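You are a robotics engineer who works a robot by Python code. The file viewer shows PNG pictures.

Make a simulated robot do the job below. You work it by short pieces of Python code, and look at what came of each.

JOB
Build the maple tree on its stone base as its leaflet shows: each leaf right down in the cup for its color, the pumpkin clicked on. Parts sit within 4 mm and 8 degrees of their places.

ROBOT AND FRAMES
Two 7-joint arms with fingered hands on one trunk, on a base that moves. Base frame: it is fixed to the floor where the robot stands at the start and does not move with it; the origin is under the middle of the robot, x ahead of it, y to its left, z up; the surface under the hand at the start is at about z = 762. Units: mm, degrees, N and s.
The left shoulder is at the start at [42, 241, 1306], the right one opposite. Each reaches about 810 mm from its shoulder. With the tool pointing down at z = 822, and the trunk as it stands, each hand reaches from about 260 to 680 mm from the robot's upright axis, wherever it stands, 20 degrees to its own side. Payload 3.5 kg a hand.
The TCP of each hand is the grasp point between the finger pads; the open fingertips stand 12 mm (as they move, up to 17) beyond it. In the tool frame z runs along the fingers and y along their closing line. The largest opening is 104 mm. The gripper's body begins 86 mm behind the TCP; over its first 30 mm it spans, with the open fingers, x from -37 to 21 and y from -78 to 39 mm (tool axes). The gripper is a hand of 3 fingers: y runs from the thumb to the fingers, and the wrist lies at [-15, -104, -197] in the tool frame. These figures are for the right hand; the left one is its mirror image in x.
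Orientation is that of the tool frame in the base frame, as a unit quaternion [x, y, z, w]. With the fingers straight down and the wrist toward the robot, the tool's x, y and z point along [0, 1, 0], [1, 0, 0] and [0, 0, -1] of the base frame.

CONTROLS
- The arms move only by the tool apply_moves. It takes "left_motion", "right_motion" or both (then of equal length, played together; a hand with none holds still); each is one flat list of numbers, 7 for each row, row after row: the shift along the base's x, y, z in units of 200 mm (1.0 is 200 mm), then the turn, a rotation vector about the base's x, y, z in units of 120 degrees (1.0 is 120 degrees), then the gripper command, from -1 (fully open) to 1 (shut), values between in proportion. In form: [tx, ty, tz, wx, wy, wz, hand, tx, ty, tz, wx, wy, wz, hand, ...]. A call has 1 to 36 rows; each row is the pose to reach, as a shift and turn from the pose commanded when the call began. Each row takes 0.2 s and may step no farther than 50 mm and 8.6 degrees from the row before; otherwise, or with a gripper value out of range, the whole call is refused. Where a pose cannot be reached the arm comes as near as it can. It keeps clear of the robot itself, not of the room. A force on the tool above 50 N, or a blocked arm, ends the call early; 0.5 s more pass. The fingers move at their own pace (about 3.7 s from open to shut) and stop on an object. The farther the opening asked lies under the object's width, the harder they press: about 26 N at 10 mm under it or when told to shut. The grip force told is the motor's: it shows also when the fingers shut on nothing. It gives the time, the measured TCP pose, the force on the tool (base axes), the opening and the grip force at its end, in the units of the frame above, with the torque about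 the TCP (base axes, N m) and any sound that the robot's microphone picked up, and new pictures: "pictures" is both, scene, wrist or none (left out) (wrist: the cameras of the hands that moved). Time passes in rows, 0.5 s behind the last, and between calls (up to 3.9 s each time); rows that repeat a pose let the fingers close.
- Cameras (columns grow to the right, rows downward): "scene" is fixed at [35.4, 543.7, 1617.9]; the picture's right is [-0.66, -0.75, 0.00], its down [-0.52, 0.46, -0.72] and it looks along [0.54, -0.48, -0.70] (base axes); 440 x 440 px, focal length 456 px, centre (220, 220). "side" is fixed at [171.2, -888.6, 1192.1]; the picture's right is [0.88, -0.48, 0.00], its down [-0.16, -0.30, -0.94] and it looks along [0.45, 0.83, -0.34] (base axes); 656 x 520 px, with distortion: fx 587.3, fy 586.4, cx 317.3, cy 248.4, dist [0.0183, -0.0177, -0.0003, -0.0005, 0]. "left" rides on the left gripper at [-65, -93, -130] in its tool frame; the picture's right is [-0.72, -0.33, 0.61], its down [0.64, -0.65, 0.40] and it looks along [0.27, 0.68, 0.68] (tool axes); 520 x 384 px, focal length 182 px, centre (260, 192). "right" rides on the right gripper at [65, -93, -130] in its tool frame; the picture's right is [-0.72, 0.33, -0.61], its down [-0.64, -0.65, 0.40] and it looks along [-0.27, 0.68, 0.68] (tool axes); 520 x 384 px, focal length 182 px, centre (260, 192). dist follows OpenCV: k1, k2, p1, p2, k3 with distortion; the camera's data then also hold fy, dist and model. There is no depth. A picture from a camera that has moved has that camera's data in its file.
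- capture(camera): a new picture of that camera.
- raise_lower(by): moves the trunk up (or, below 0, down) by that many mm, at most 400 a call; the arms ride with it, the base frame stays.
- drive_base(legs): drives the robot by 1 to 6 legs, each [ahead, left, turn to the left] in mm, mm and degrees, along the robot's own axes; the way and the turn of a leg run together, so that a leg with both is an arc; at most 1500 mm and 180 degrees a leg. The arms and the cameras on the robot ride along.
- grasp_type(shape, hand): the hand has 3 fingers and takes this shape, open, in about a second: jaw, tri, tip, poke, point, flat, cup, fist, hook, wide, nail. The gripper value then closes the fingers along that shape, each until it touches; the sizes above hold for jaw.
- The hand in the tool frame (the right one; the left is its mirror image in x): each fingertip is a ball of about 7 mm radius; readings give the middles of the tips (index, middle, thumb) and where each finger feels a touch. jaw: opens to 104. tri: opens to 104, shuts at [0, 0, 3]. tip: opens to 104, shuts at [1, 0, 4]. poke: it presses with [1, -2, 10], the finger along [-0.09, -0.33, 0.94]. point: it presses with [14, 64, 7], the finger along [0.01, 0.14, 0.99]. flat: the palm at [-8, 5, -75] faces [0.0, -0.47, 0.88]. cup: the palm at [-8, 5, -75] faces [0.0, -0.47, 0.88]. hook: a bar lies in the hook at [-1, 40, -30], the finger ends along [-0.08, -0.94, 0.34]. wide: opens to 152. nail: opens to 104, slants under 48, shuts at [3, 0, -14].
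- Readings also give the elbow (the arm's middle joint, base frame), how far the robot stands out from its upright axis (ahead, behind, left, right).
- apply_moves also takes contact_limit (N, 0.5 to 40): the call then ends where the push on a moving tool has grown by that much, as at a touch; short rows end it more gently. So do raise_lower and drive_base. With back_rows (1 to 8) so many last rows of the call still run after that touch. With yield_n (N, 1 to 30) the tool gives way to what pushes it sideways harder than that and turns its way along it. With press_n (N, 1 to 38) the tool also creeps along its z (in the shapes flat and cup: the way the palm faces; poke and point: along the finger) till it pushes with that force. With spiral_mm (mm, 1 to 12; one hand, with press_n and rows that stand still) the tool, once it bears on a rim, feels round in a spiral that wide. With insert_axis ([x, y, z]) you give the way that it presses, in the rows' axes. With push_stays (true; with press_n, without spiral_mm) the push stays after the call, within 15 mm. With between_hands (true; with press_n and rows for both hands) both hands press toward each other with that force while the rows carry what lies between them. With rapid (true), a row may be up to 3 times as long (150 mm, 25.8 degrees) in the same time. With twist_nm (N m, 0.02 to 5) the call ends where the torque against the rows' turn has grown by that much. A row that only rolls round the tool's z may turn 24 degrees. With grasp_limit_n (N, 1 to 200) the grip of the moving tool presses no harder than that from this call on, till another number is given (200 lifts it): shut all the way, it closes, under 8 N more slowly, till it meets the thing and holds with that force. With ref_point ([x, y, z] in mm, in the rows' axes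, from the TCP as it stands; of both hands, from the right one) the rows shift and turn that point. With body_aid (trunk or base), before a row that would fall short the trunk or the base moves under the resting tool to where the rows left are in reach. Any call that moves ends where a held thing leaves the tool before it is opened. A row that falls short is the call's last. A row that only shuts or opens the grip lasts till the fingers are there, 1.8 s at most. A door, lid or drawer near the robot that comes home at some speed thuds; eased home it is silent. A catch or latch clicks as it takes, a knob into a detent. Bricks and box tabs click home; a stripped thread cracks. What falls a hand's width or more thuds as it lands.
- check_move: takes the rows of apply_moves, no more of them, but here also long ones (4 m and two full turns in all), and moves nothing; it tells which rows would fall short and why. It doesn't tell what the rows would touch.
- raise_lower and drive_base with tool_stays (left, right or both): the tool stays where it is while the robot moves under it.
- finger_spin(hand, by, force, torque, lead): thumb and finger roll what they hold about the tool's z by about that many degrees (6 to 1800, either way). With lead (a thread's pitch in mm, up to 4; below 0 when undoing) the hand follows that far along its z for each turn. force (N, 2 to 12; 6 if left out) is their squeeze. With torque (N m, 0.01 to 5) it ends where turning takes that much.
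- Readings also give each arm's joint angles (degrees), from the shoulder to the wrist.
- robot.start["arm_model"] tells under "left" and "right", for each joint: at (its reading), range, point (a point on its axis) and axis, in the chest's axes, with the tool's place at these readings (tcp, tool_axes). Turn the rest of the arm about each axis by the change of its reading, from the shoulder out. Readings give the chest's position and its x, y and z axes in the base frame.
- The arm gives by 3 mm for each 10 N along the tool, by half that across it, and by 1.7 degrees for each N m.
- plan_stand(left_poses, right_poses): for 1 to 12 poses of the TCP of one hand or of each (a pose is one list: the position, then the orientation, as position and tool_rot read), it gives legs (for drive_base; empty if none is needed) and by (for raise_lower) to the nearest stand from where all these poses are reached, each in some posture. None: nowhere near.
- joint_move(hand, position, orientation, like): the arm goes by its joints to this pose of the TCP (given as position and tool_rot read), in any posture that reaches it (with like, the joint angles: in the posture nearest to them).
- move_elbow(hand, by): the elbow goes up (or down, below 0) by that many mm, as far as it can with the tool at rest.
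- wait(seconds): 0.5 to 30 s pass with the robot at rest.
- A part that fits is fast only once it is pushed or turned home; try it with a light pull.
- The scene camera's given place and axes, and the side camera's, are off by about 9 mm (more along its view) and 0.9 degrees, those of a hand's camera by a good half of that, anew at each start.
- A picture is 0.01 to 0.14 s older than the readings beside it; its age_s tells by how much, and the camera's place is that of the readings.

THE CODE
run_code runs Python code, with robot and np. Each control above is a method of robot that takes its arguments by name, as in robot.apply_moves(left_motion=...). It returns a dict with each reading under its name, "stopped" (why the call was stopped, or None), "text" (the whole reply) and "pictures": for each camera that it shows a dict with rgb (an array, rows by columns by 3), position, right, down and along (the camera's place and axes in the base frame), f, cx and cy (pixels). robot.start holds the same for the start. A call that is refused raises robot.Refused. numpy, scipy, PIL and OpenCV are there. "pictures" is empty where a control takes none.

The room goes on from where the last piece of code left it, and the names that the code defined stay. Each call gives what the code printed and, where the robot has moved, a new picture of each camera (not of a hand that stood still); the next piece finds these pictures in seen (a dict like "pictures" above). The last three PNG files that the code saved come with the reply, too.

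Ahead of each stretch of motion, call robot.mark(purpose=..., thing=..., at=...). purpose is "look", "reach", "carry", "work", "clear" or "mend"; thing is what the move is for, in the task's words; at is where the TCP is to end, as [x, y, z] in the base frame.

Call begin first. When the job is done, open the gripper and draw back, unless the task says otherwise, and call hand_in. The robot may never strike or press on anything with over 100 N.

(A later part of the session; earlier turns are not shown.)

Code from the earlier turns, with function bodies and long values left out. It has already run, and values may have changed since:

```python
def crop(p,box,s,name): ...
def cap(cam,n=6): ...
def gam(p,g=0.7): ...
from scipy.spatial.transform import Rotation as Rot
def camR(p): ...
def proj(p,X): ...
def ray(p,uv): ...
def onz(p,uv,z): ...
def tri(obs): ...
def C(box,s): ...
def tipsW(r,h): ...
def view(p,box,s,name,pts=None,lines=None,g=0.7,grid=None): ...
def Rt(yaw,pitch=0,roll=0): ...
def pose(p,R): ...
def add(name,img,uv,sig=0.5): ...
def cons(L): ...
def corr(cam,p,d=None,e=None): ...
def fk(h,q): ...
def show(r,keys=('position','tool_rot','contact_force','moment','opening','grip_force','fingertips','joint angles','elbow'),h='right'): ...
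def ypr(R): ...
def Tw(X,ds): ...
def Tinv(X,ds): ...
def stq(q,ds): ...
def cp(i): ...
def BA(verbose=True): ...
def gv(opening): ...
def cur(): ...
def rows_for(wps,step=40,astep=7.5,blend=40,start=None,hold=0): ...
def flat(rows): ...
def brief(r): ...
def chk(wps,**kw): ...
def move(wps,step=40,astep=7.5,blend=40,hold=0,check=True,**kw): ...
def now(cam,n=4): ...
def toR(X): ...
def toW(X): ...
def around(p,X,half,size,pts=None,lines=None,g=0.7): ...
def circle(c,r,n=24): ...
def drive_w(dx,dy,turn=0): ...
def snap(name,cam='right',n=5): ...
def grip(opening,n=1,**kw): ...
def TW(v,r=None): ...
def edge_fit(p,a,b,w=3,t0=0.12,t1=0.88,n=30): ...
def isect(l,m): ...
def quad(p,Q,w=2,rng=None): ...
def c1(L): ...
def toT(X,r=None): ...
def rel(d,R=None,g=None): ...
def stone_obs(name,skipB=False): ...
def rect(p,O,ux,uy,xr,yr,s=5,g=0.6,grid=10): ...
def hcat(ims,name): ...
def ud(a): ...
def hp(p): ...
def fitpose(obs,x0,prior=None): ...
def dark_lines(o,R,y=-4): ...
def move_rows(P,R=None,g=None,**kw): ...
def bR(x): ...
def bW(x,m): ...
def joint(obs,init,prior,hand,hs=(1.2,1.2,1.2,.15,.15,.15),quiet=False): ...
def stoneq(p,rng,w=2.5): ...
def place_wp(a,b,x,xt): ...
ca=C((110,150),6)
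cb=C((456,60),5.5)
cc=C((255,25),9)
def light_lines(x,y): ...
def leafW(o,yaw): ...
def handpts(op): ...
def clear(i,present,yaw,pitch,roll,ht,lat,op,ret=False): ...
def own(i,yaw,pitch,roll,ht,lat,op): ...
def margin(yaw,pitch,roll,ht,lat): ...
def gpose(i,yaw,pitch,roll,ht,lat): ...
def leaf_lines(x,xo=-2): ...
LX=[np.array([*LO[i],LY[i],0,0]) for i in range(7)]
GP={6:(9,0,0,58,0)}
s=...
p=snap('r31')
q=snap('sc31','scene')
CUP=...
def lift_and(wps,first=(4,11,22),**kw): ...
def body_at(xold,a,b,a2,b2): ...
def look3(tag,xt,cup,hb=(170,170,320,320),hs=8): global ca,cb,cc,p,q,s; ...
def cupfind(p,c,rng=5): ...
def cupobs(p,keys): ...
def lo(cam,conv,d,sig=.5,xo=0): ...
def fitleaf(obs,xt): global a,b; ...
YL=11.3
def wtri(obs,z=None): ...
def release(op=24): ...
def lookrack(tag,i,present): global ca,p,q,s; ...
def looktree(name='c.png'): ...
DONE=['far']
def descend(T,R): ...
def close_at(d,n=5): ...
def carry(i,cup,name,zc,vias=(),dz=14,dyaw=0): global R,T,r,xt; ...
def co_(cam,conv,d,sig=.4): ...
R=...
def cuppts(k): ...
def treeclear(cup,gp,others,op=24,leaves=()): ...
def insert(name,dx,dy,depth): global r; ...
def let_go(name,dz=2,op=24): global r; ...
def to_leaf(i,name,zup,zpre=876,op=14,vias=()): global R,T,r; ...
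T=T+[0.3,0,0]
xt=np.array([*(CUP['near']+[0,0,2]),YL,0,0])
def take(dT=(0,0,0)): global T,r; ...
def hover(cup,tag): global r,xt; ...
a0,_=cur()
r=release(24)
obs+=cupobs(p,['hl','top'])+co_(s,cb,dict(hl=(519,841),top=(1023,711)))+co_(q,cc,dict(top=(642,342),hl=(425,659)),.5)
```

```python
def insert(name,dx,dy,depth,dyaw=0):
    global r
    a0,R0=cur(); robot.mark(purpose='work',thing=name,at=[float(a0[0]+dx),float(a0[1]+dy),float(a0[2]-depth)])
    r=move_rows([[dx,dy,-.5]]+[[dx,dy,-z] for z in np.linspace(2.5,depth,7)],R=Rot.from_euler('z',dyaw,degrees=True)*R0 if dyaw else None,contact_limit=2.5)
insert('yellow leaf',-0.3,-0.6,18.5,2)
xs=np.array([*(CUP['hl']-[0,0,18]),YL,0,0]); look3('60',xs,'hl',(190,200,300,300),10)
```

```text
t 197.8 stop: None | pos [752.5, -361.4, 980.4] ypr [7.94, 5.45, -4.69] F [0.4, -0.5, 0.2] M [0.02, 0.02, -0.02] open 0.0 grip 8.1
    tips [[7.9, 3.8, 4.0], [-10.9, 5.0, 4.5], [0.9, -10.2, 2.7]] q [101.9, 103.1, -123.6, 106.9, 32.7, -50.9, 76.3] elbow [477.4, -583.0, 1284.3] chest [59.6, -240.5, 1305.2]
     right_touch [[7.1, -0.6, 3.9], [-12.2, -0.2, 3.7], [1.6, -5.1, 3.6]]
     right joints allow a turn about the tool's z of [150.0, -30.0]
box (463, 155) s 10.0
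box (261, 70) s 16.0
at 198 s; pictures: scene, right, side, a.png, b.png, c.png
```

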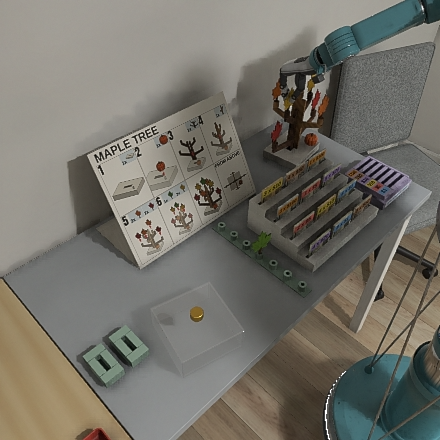

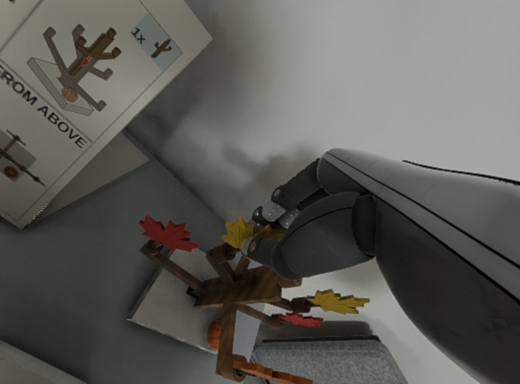

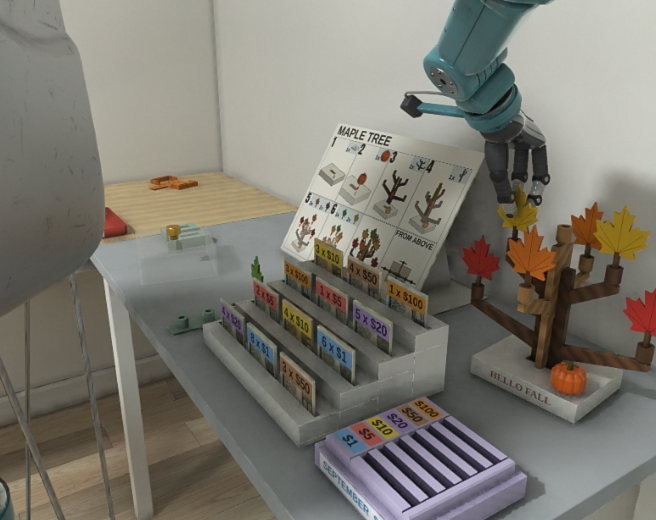

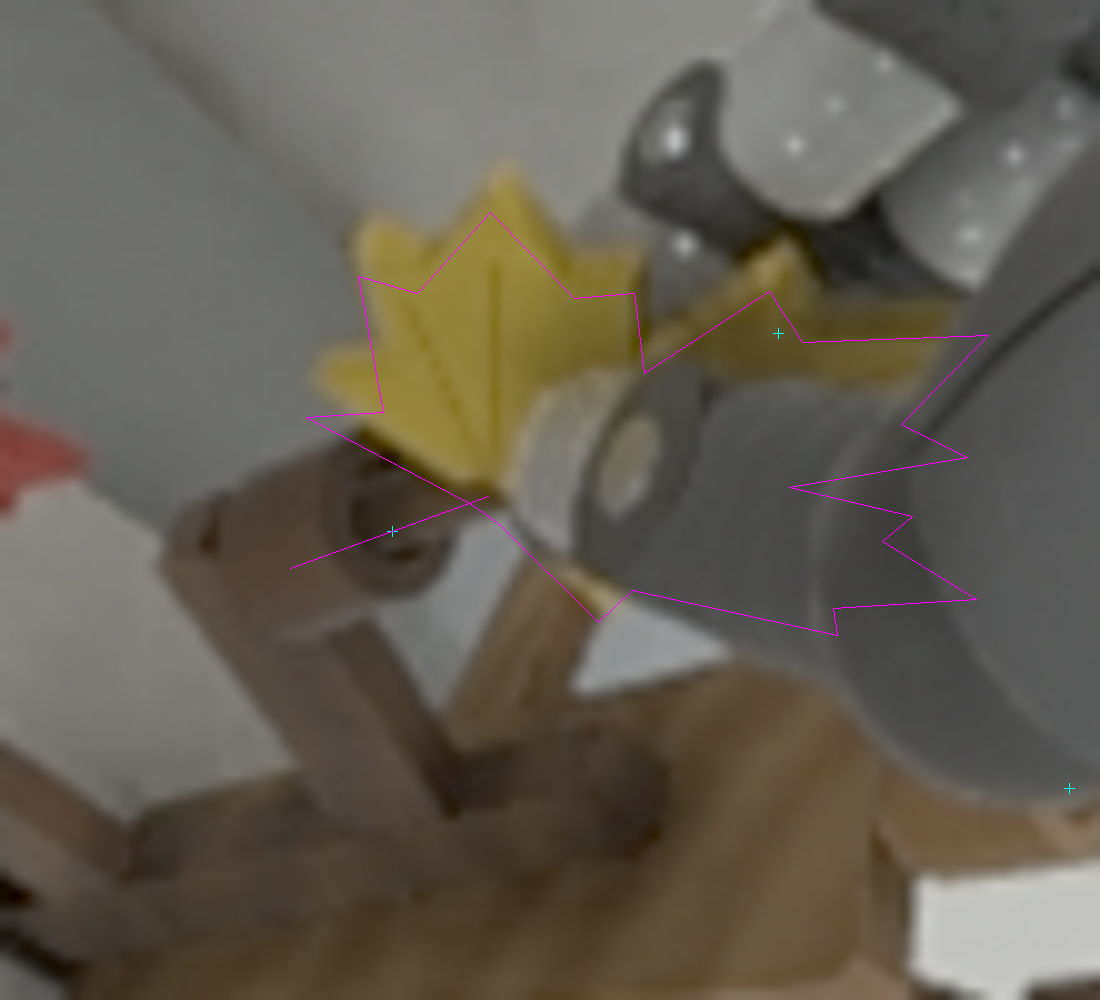

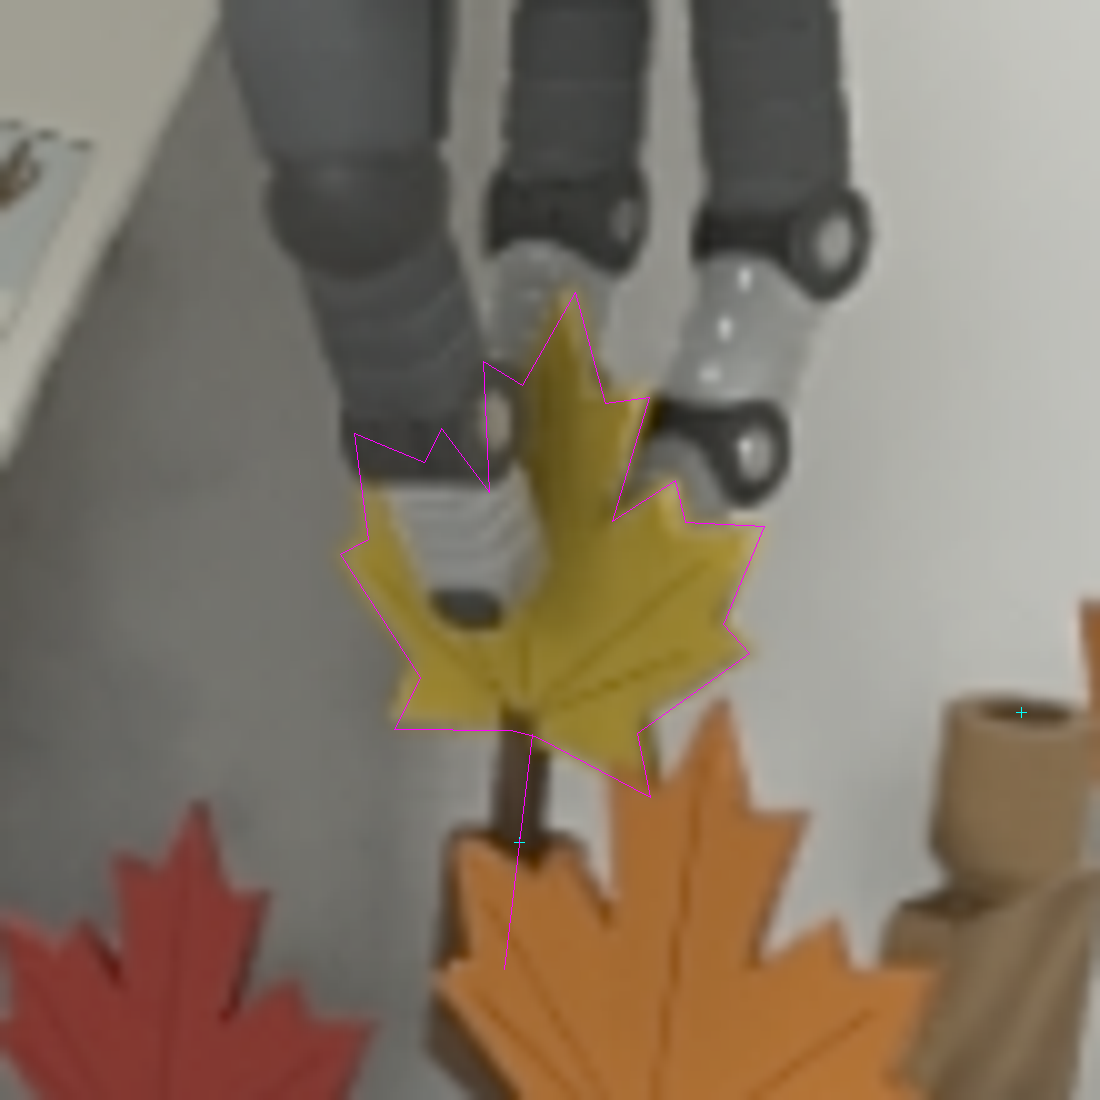

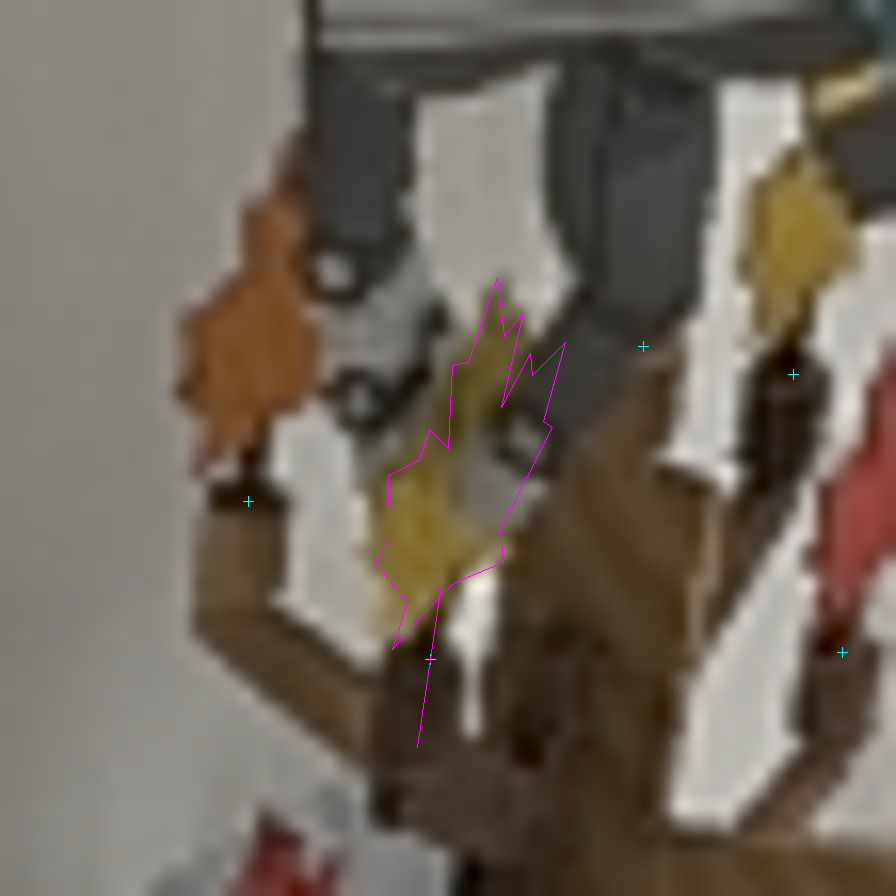

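```python
a0,_=cur(); robot.mark(purpose='clear',thing='yellow leaf',at=[float(x) for x in a0])
r=release(24); assert r['right_opening']>17
DONE.append('hl'); GP[3]=(-8,5,-4,58,1)
to_leaf(3,'green leaf',1052,op=20,vias=[(620,-180,1010)])
print(T,ypr(R))
lookrack('61',3,[3]); looktree()
```

```text
t 199.4 stop: None | pos [752.4, -361.3, 980.3] ypr [7.94, 5.45, -4.69] F [0.6, 0.3, -0.3] M [-0.02, 0.0, 0.01] open 22.0 grip 0.1
    tips [[6.1, 19.2, 3.3], [-12.2, 19.5, 3.7], [0.9, -20.5, 2.4]] q [101.9, 103.1, -123.6, 106.9, 32.7, -50.9, 76.3] elbow [477.2, -583.7, 1282.9] chest [59.6, -240.5, 1305.2]
     left_mean force [-0.06, -0.02, -0.12]
     right_mean force [-0.11, 0.01, 0.38]
     right joints allow a turn about the tool's z of [150.0, -30.0]
t 202.9 stop: None | pos [517.7, -34.7, 873.2] ypr [-7.86, 5.07, -3.96] F [0.8, -0.5, 0.2] M [0.0, -0.03, 0.02] open 19.5 grip 0.1
    tips [[5.5, 17.4, 4.1], [-10.7, 16.8, 4.6], [-0.3, -17.7, 3.0]] q [78.1, 26.4, -117.3, 91.4, 46.6, -91.5, 140.9] elbow [515.9, -222.8, 1218.3] chest [60.0, -239.4, 1307.9]
     right joints allow a turn about the tool's z of [70.0, -100.0]
[517.5 -34.1 815.9] [-8.0, 5.0, -4.0]
box (221, 198) s 8.0
box (206, 218) s 6.4
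at 203 s; pictures: scene, right, side, a.png, b.png, c.png
```

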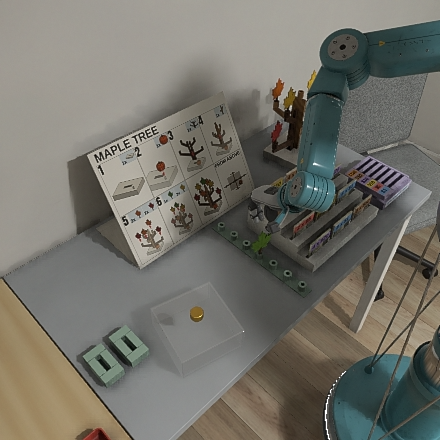

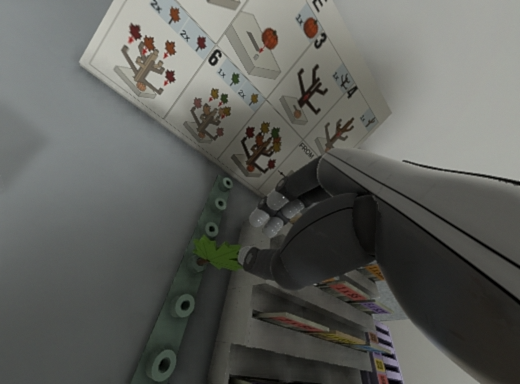

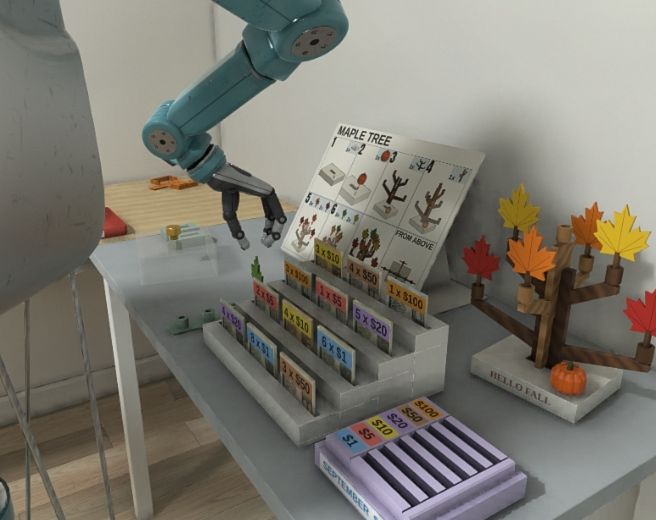

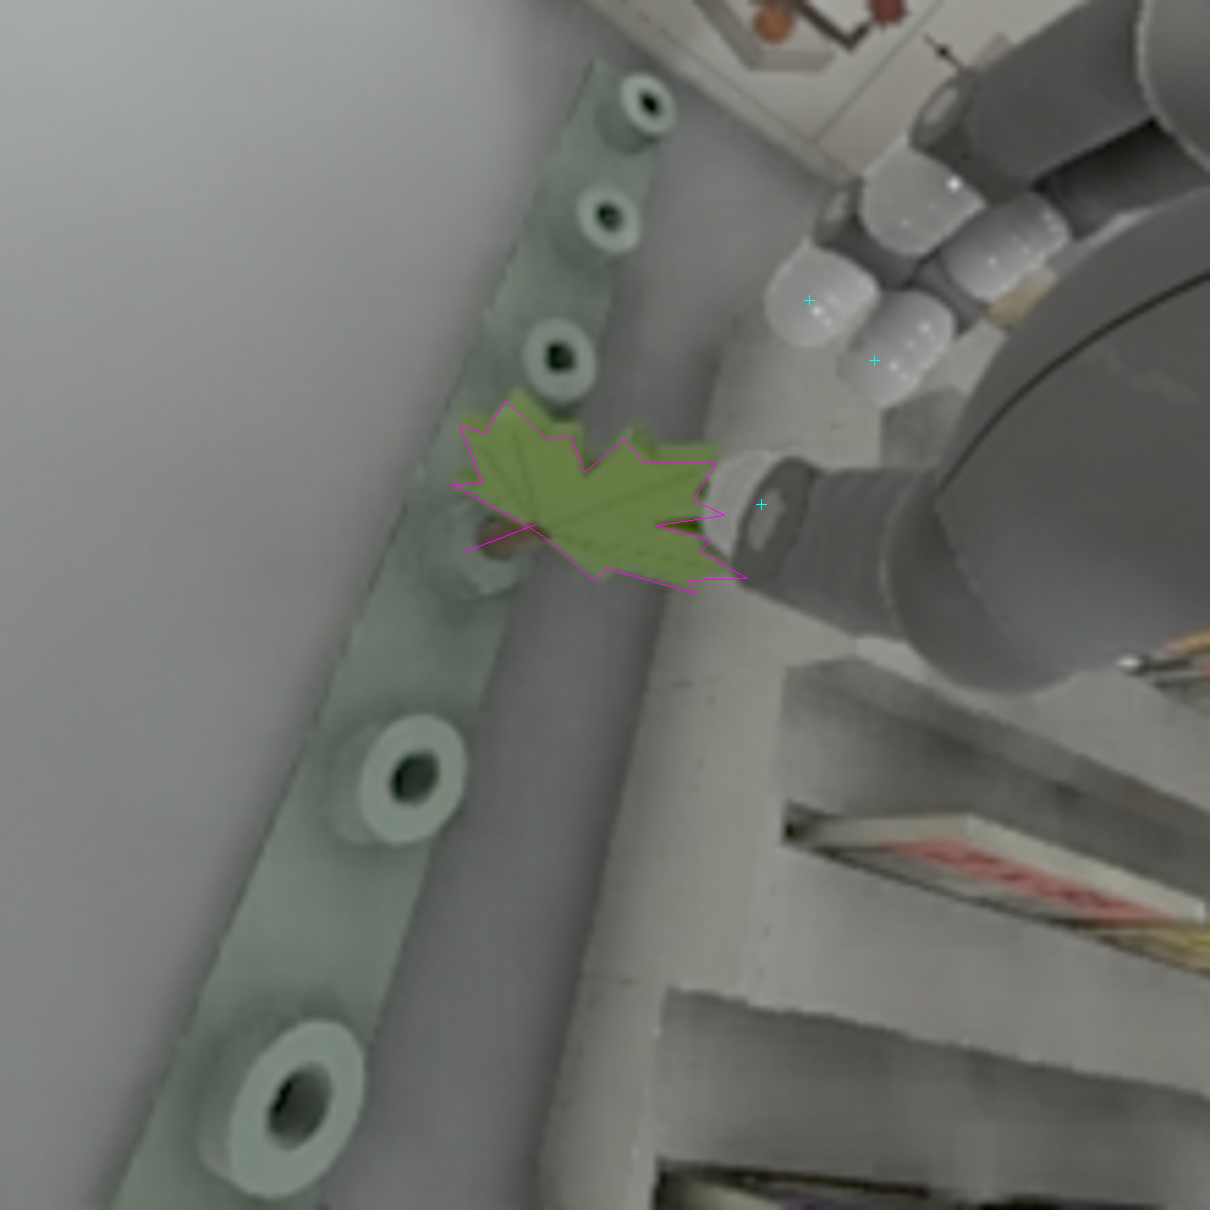

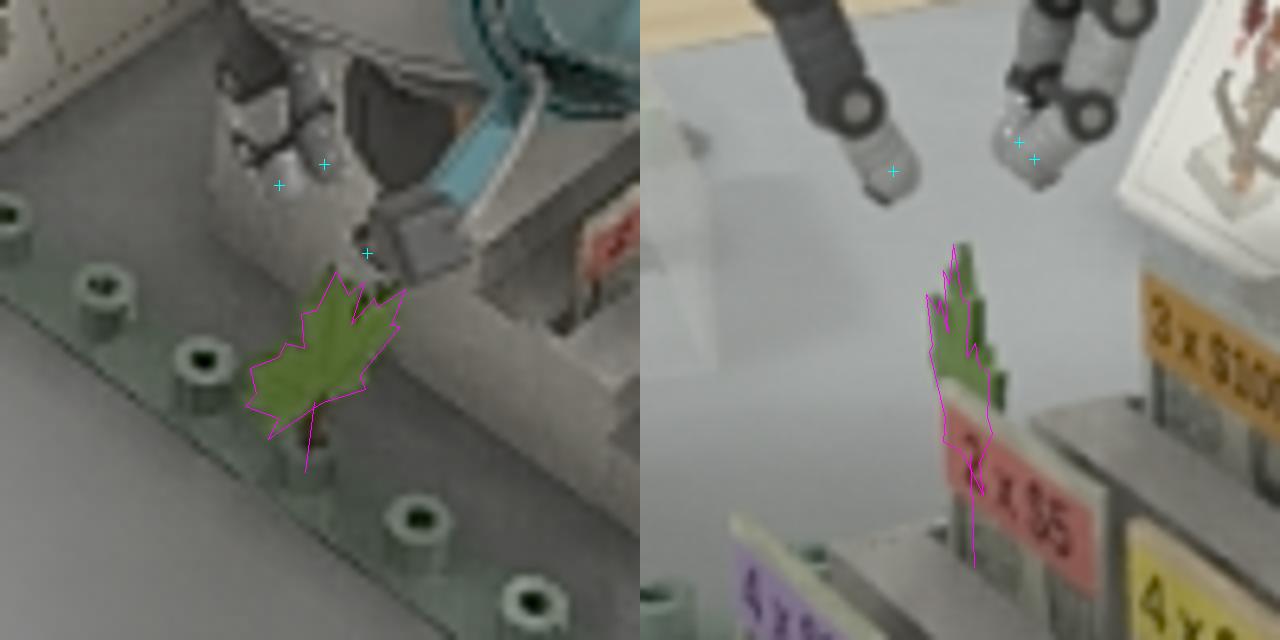

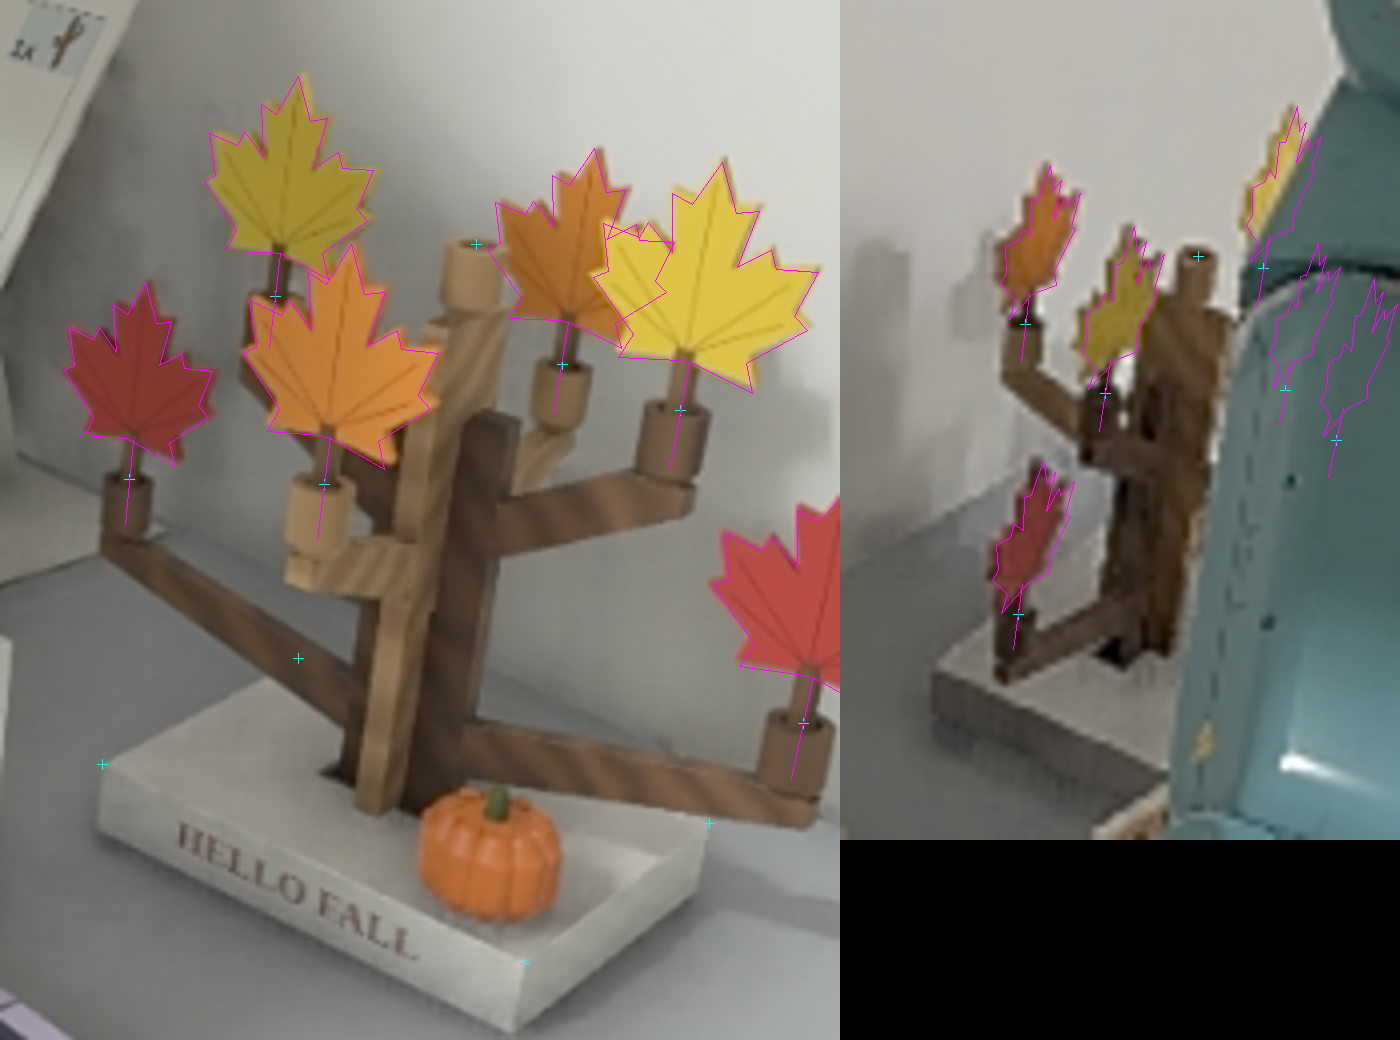

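```python
take((0.2,0,0))
LX[3][0]+=0.5; LX[3][1]-=1.0
carry(3,'top','green leaf',1092,vias=[(670,-270,1090)],dyaw=3.5)
look3('62',xt,'top',(190,200,300,300),10)
```

```text
t 205.9 stop: None | pos [517.9, -34.0, 819.6] ypr [-8.44, 4.93, -3.95] F [0.2, -0.4, -0.2] M [0.0, 0.01, -0.02] open 19.5 grip 0.0
    tips [[5.5, 17.4, 4.1], [-10.7, 16.8, 4.6], [-0.3, -17.7, 3.0]] q [70.9, 22.2, -117.5, 80.3, 43.2, -86.1, 140.6] elbow [495.7, -214.6, 1183.9] chest [59.9, -239.3, 1307.9]
     right joints allow a turn about the tool's z of [70.0, -190.0]
t 207.3 stop: None | pos [518.4, -35.3, 817.0] ypr [-8.44, 4.93, -3.95] F [0.1, 0.3, -0.3] M [0.0, 0.02, 0.01] open 0.4 grip 8.2
    tips [[6.0, 5.5, 3.2], [-11.1, 6.9, 3.6], [0.2, -9.5, 2.9]] q [70.7, 22.2, -117.5, 80.3, 43.1, -86.1, 140.7] elbow [492.2, -212.9, 1182.8] chest [59.9, -239.4, 1307.9]
     left_mean force [0.07, 0.07, -0.08]
     right_mean force [-0.16, -0.05, 0.05]
     right_touch [[4.7, -0.2, 4.3], [-11.8, 2.0, 2.9], [0.1, -4.3, 3.1]]
     right joints allow a turn about the tool's z of [70.0, -190.0]
[ 764.6 -427.3 1046.6] [9.3, 4.93, -3.95]
t 211.9 stop: None | pos [764.8, -425.7, 1046.5] ypr [9.37, 5.02, -4.32] F [0.1, -0.4, -0.6] M [0.03, -0.03, 0.02] open 0.0 grip 7.9
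    tips [[6.0, 5.5, 3.2], [-11.1, 6.9, 3.6], [0.2, -9.5, 2.9]] q [111.9, 116.7, -113.2, 106.0, 48.7, -55.5, 44.8] elbow [424.6, -618.1, 1259.6] chest [58.6, -241.0, 1305.2]
     right_touch [[5.0, -0.4, 3.7], [-11.2, 1.7, 2.6], [0.4, -4.2, 4.1]]
     right joints allow a turn about the tool's z of [180.0, -130.0]
box (514, 139) s 10.0
box (275, 50) s 16.0
at 212 s; pictures: scene, right, side, a.png, b.png, c.png
```

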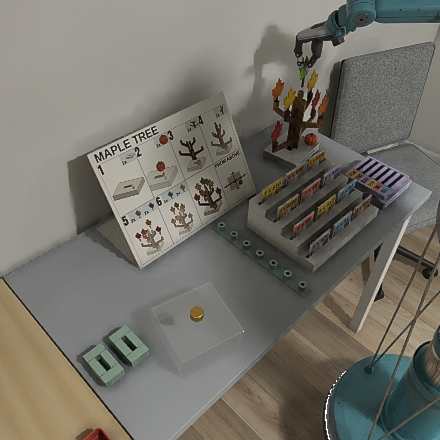

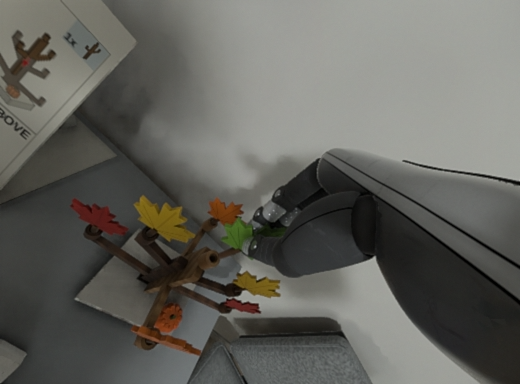

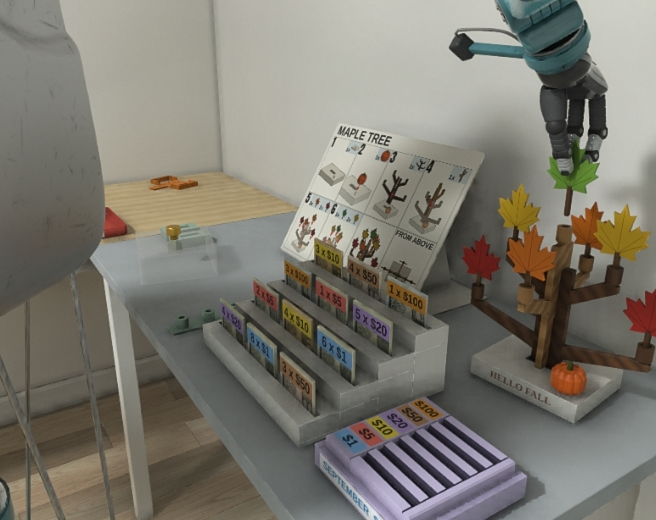

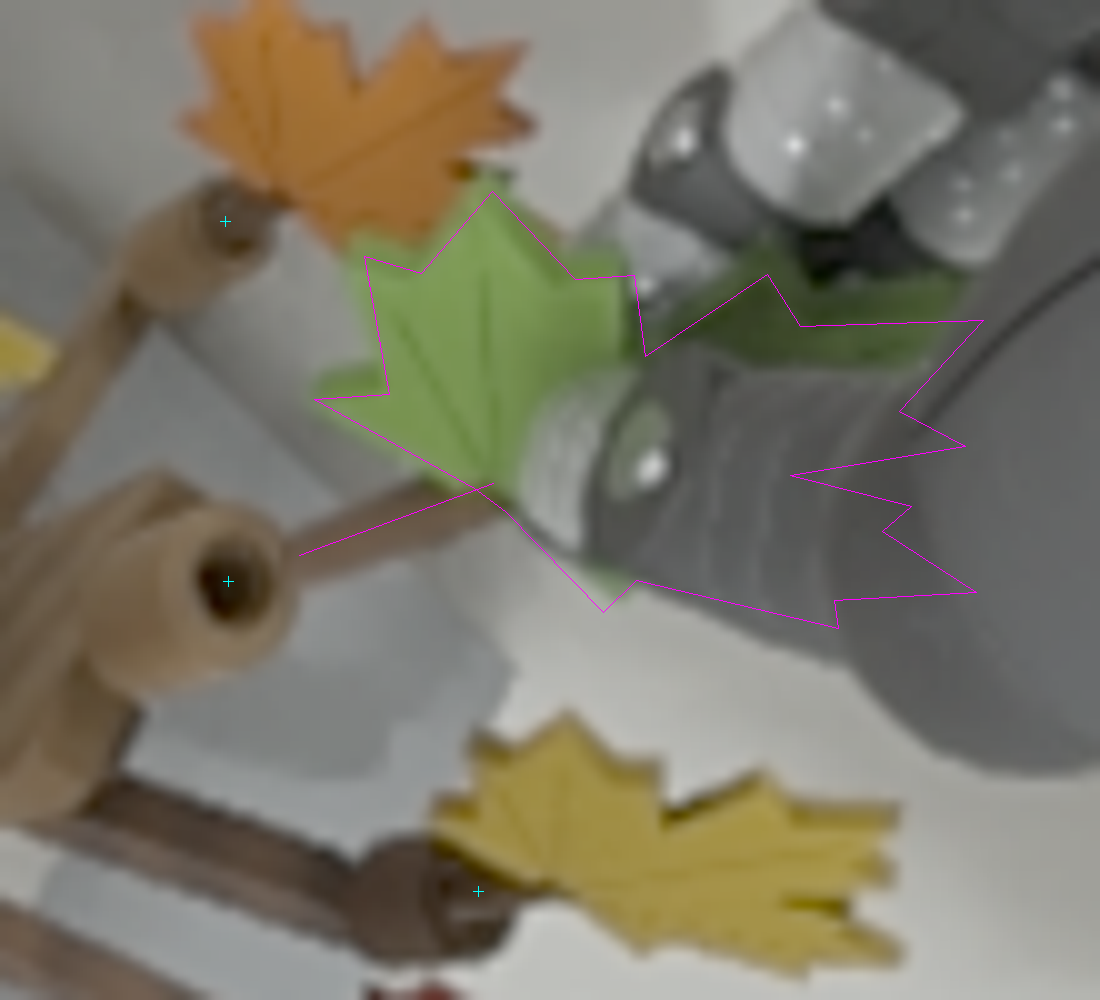

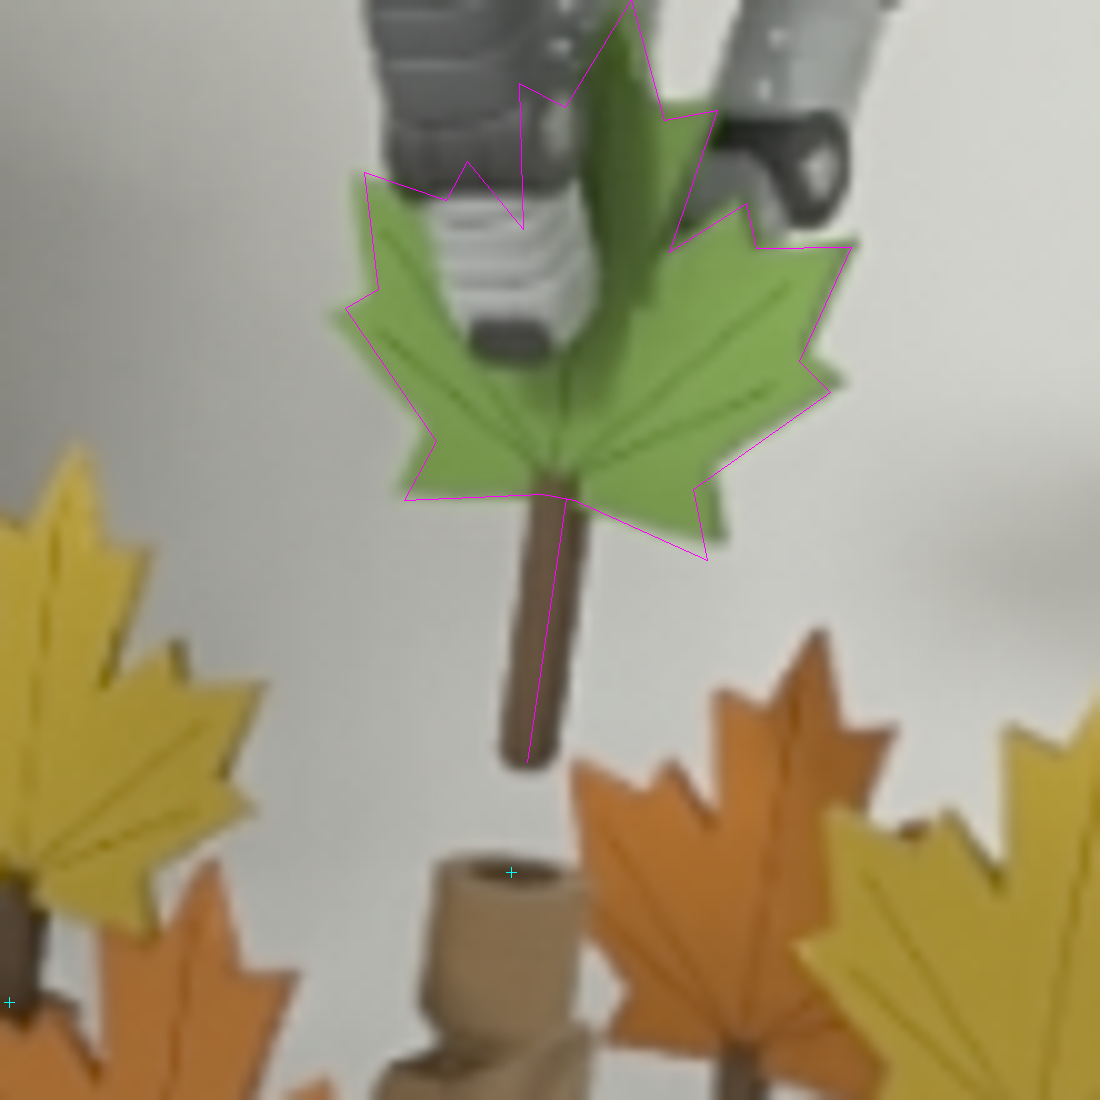

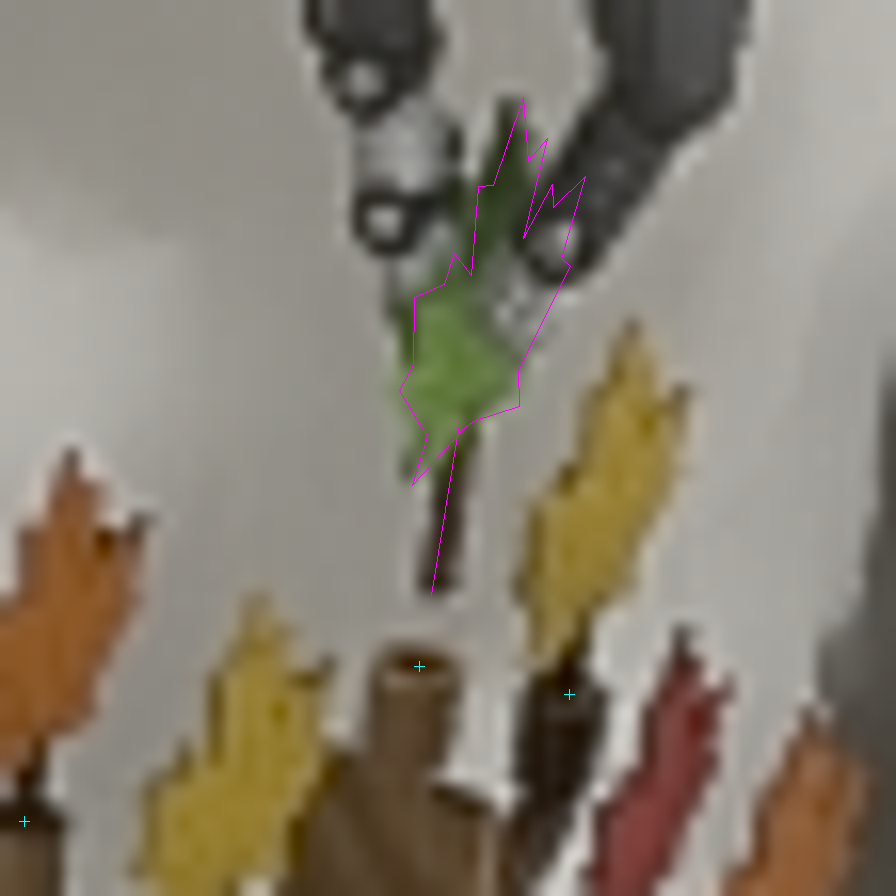

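```python
obs=lo('h',ca,dict(lA=(490,168),lB=(350,232),lC=(305,388),rC=(608,603)),.5,0)+lo('h',ca,dict(foot=(296,562)),.9)
obs+=lo(s,cb,dict(lA=(352,172),lB=(328,315),lC=(395,497)),.5,-2)+lo(s,cb,dict(rA=(861,239),rB=(847,383),rC=(727,547)),.5,1.5)+lo(s,cb,dict(foot=(528,762)),.5)
obs+=lo(q,cc,dict(foot=(436,590),top=(513,90)),.6)
obs+=cupobs(p,['top'])+co_(s,cb,dict(top=(512,871)))+co_(q,cc,dict(top=(418,663)),.5)
h=fitleaf(obs,xt); print(CUP['top'])
hover('top','63')
```

```text
top [0.42, 0.6, 0.2]; 
res [-1.4, 0.2, 1.4, 1.4, 1.3, -0.3, 0.0, -1.5, -0.1, 0.4, 0.5, 0.4, 1.7, -0.9, 0.9, 0.9, -0.2, -0.8, -1.4, -0.6, -1.5, 0.6, -0.6, 0.0, 0.1, 0.8, -0.2, 0.6, -1.3, -0.2, 0.9, 0.1, 0.3, 0.2]
hand d [0.22, 0.78, 1.61, -0.06, 0.02, 0.01]
dark [765.04, -430.87, 757.46, -78.65, 0.19, 0.19] sd [0.4, 0.4, 0.4, 0.5, 0.3, 0.5]
light [764.34, -430.39, 777.56, -167.2, 0.06, -0.19] sd [0.57, 0.57, 0.32, 1.5, 0.24, 0.21]
leaf [763.22, -431.08, 984.41, 12.14, 0.49, -1.02] sd [0.57, 0.44, 0.24, 0.7, 0.56, 0.29]
hand [ 764.8 -426.8 1044.8] [9.46, 5.12, -4.14]
[ 764.3 -431.   970.3]
[ 765.6 -426.8 1034.4] [8.44, 5.46, -3.27]
t 212.9 stop: None | pos [766.0, -427.2, 1035.1] ypr [8.51, 5.47, -3.01] F [0.6, 0.4, -0.8] M [0.0, 0.0, -0.01] open 0.0 grip 8.2
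    tips [[6.0, 5.5, 3.2], [-11.1, 6.9, 3.6], [0.2, -9.5, 2.9]] q [114.1, 117.5, -116.6, 105.1, 47.1, -53.5, 46.1] elbow [426.6, -619.5, 1252.2] chest [59.8, -240.9, 1307.6]
     right_touch [[4.1, -0.3, 3.9], [-11.1, 0.8, 3.8], [0.5, -4.0, 3.5]]
     right joints allow a turn about the tool's z of [170.0, -130.0]
box (515, 139) s 10.0
box (275, 50) s 16.0
at 213 s; pictures: scene, right, side, a.png, b.png, c.png
```

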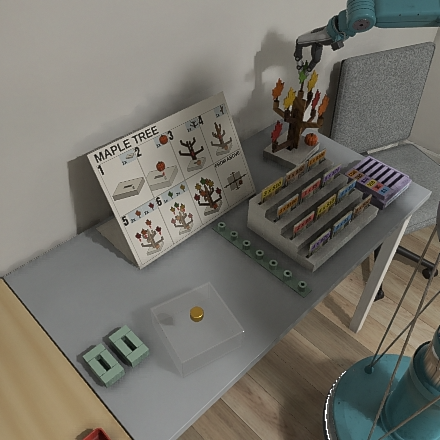

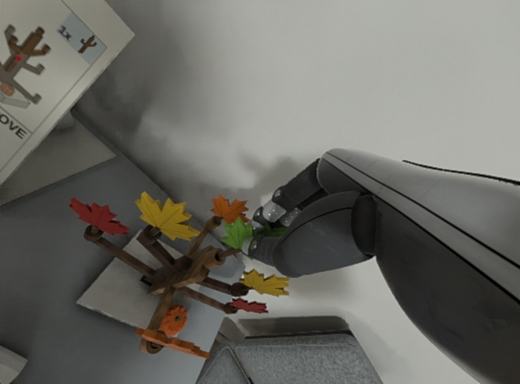

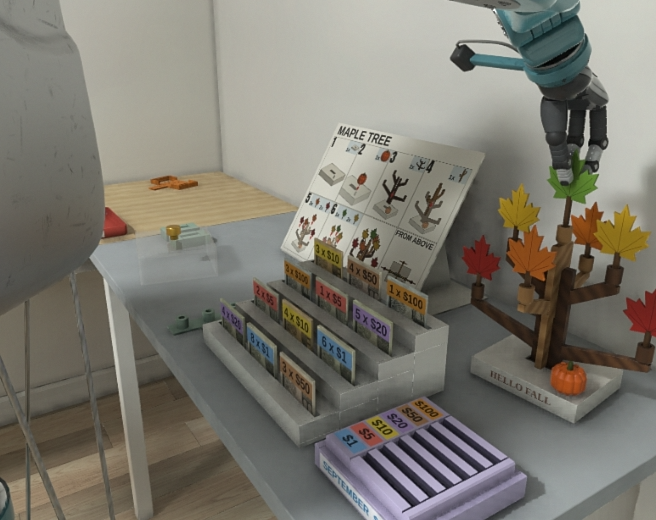

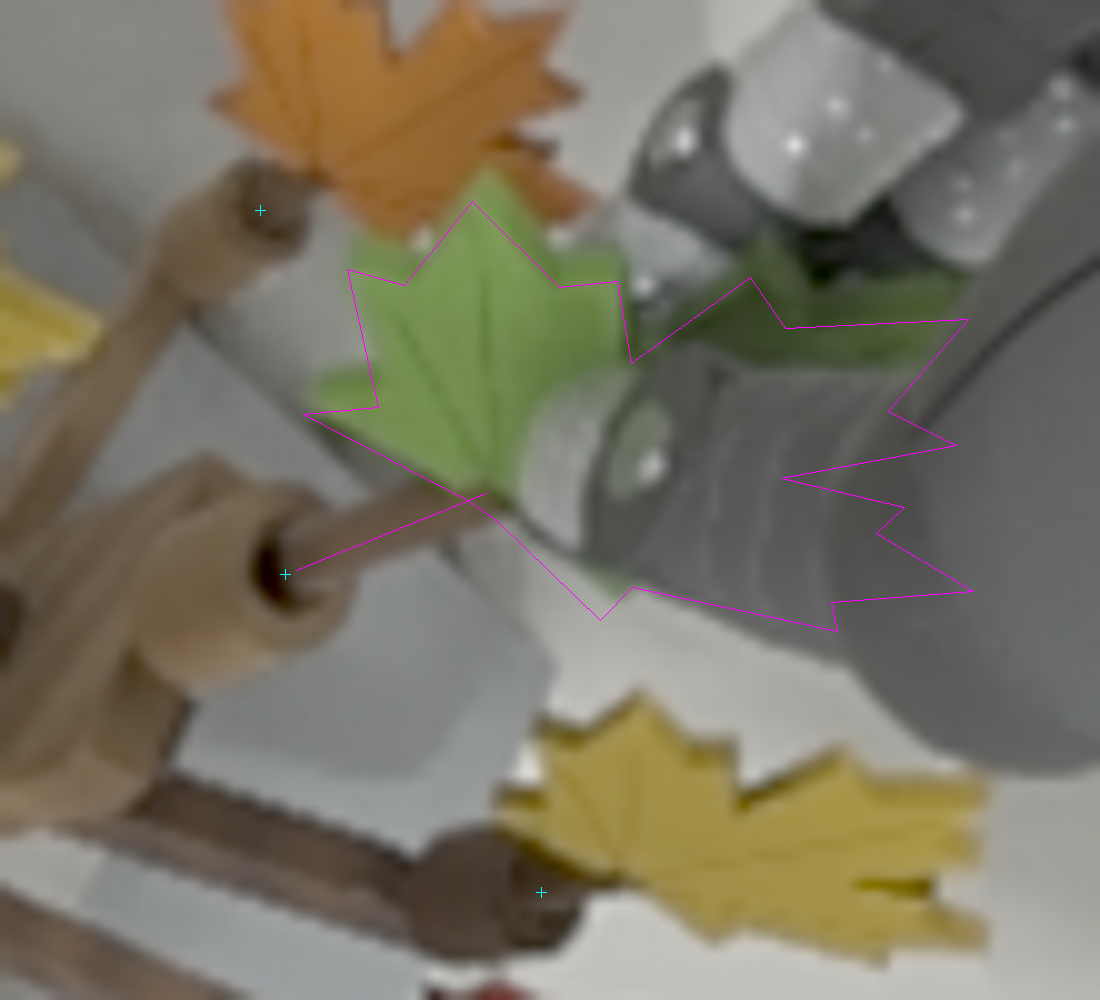

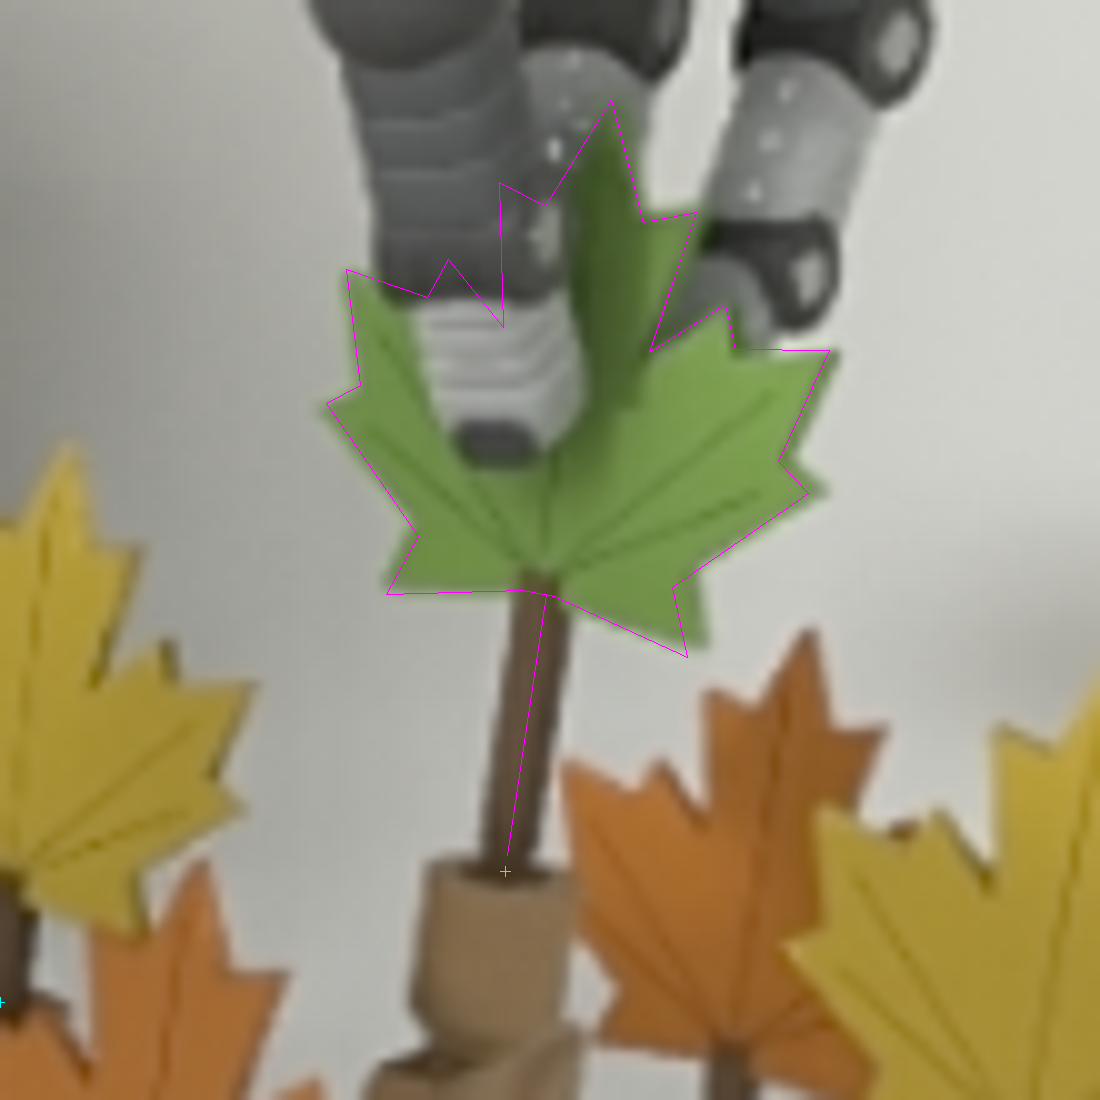

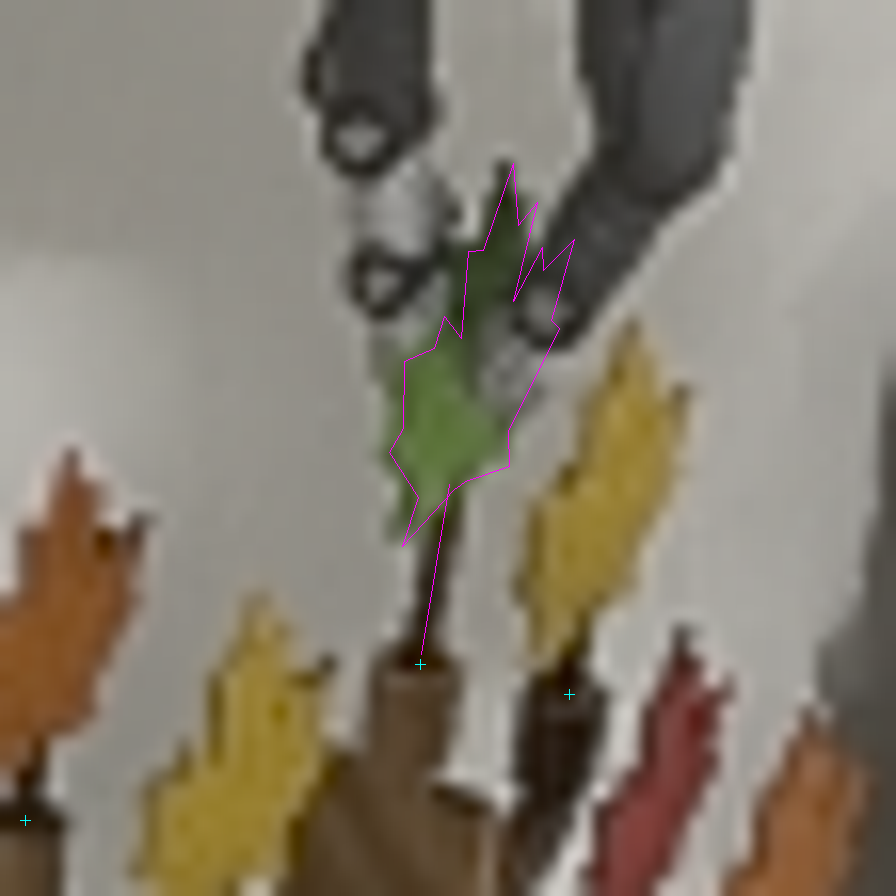

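```python
insert('green leaf',-0.7,-0.2,23)
xs=np.array([*(CUP['top']-[0,0,18]),YL,0,0]); look3('64',xs,'top',(190,200,300,300),10)
```

```text
t 215.3 stop: stopped in row 8 (right hand): the force on the tool changed by as much as was asked; the commanded pose now lies on the row's line, as far along as the tool got | pos [763.1, -427.1, 1015.5] ypr [8.51, 5.47, -3.01] F [-0.3, 0.2, 0.6] M [0.01, -0.03, 0.02] open 0.0 grip 8.1
    tips [[6.0, 5.5, 3.2], [-11.1, 6.9, 3.6], [0.2, -9.5, 2.9]] q [113.9, 117.1, -120.3, 104.2, 44.7, -50.3, 48.9] elbow [426.8, -614.5, 1250.8] chest [59.6, -240.8, 1307.6]
     right_touch [[4.7, -0.1, 3.8], [-11.4, 0.9, 3.2], [0.9, -5.0, 3.8]]
     right joints allow a turn about the tool's z of [170.0, -120.0]
     stopped in row 8 (right hand) the force on the tool changed by as much as was asked; the commanded pose now lies on the row's line, as far along as the tool got
box (515, 139) s 10.0
box (275, 50) s 16.0
at 215 s; pictures: scene, right, side, a.png, b.png, c.png
```

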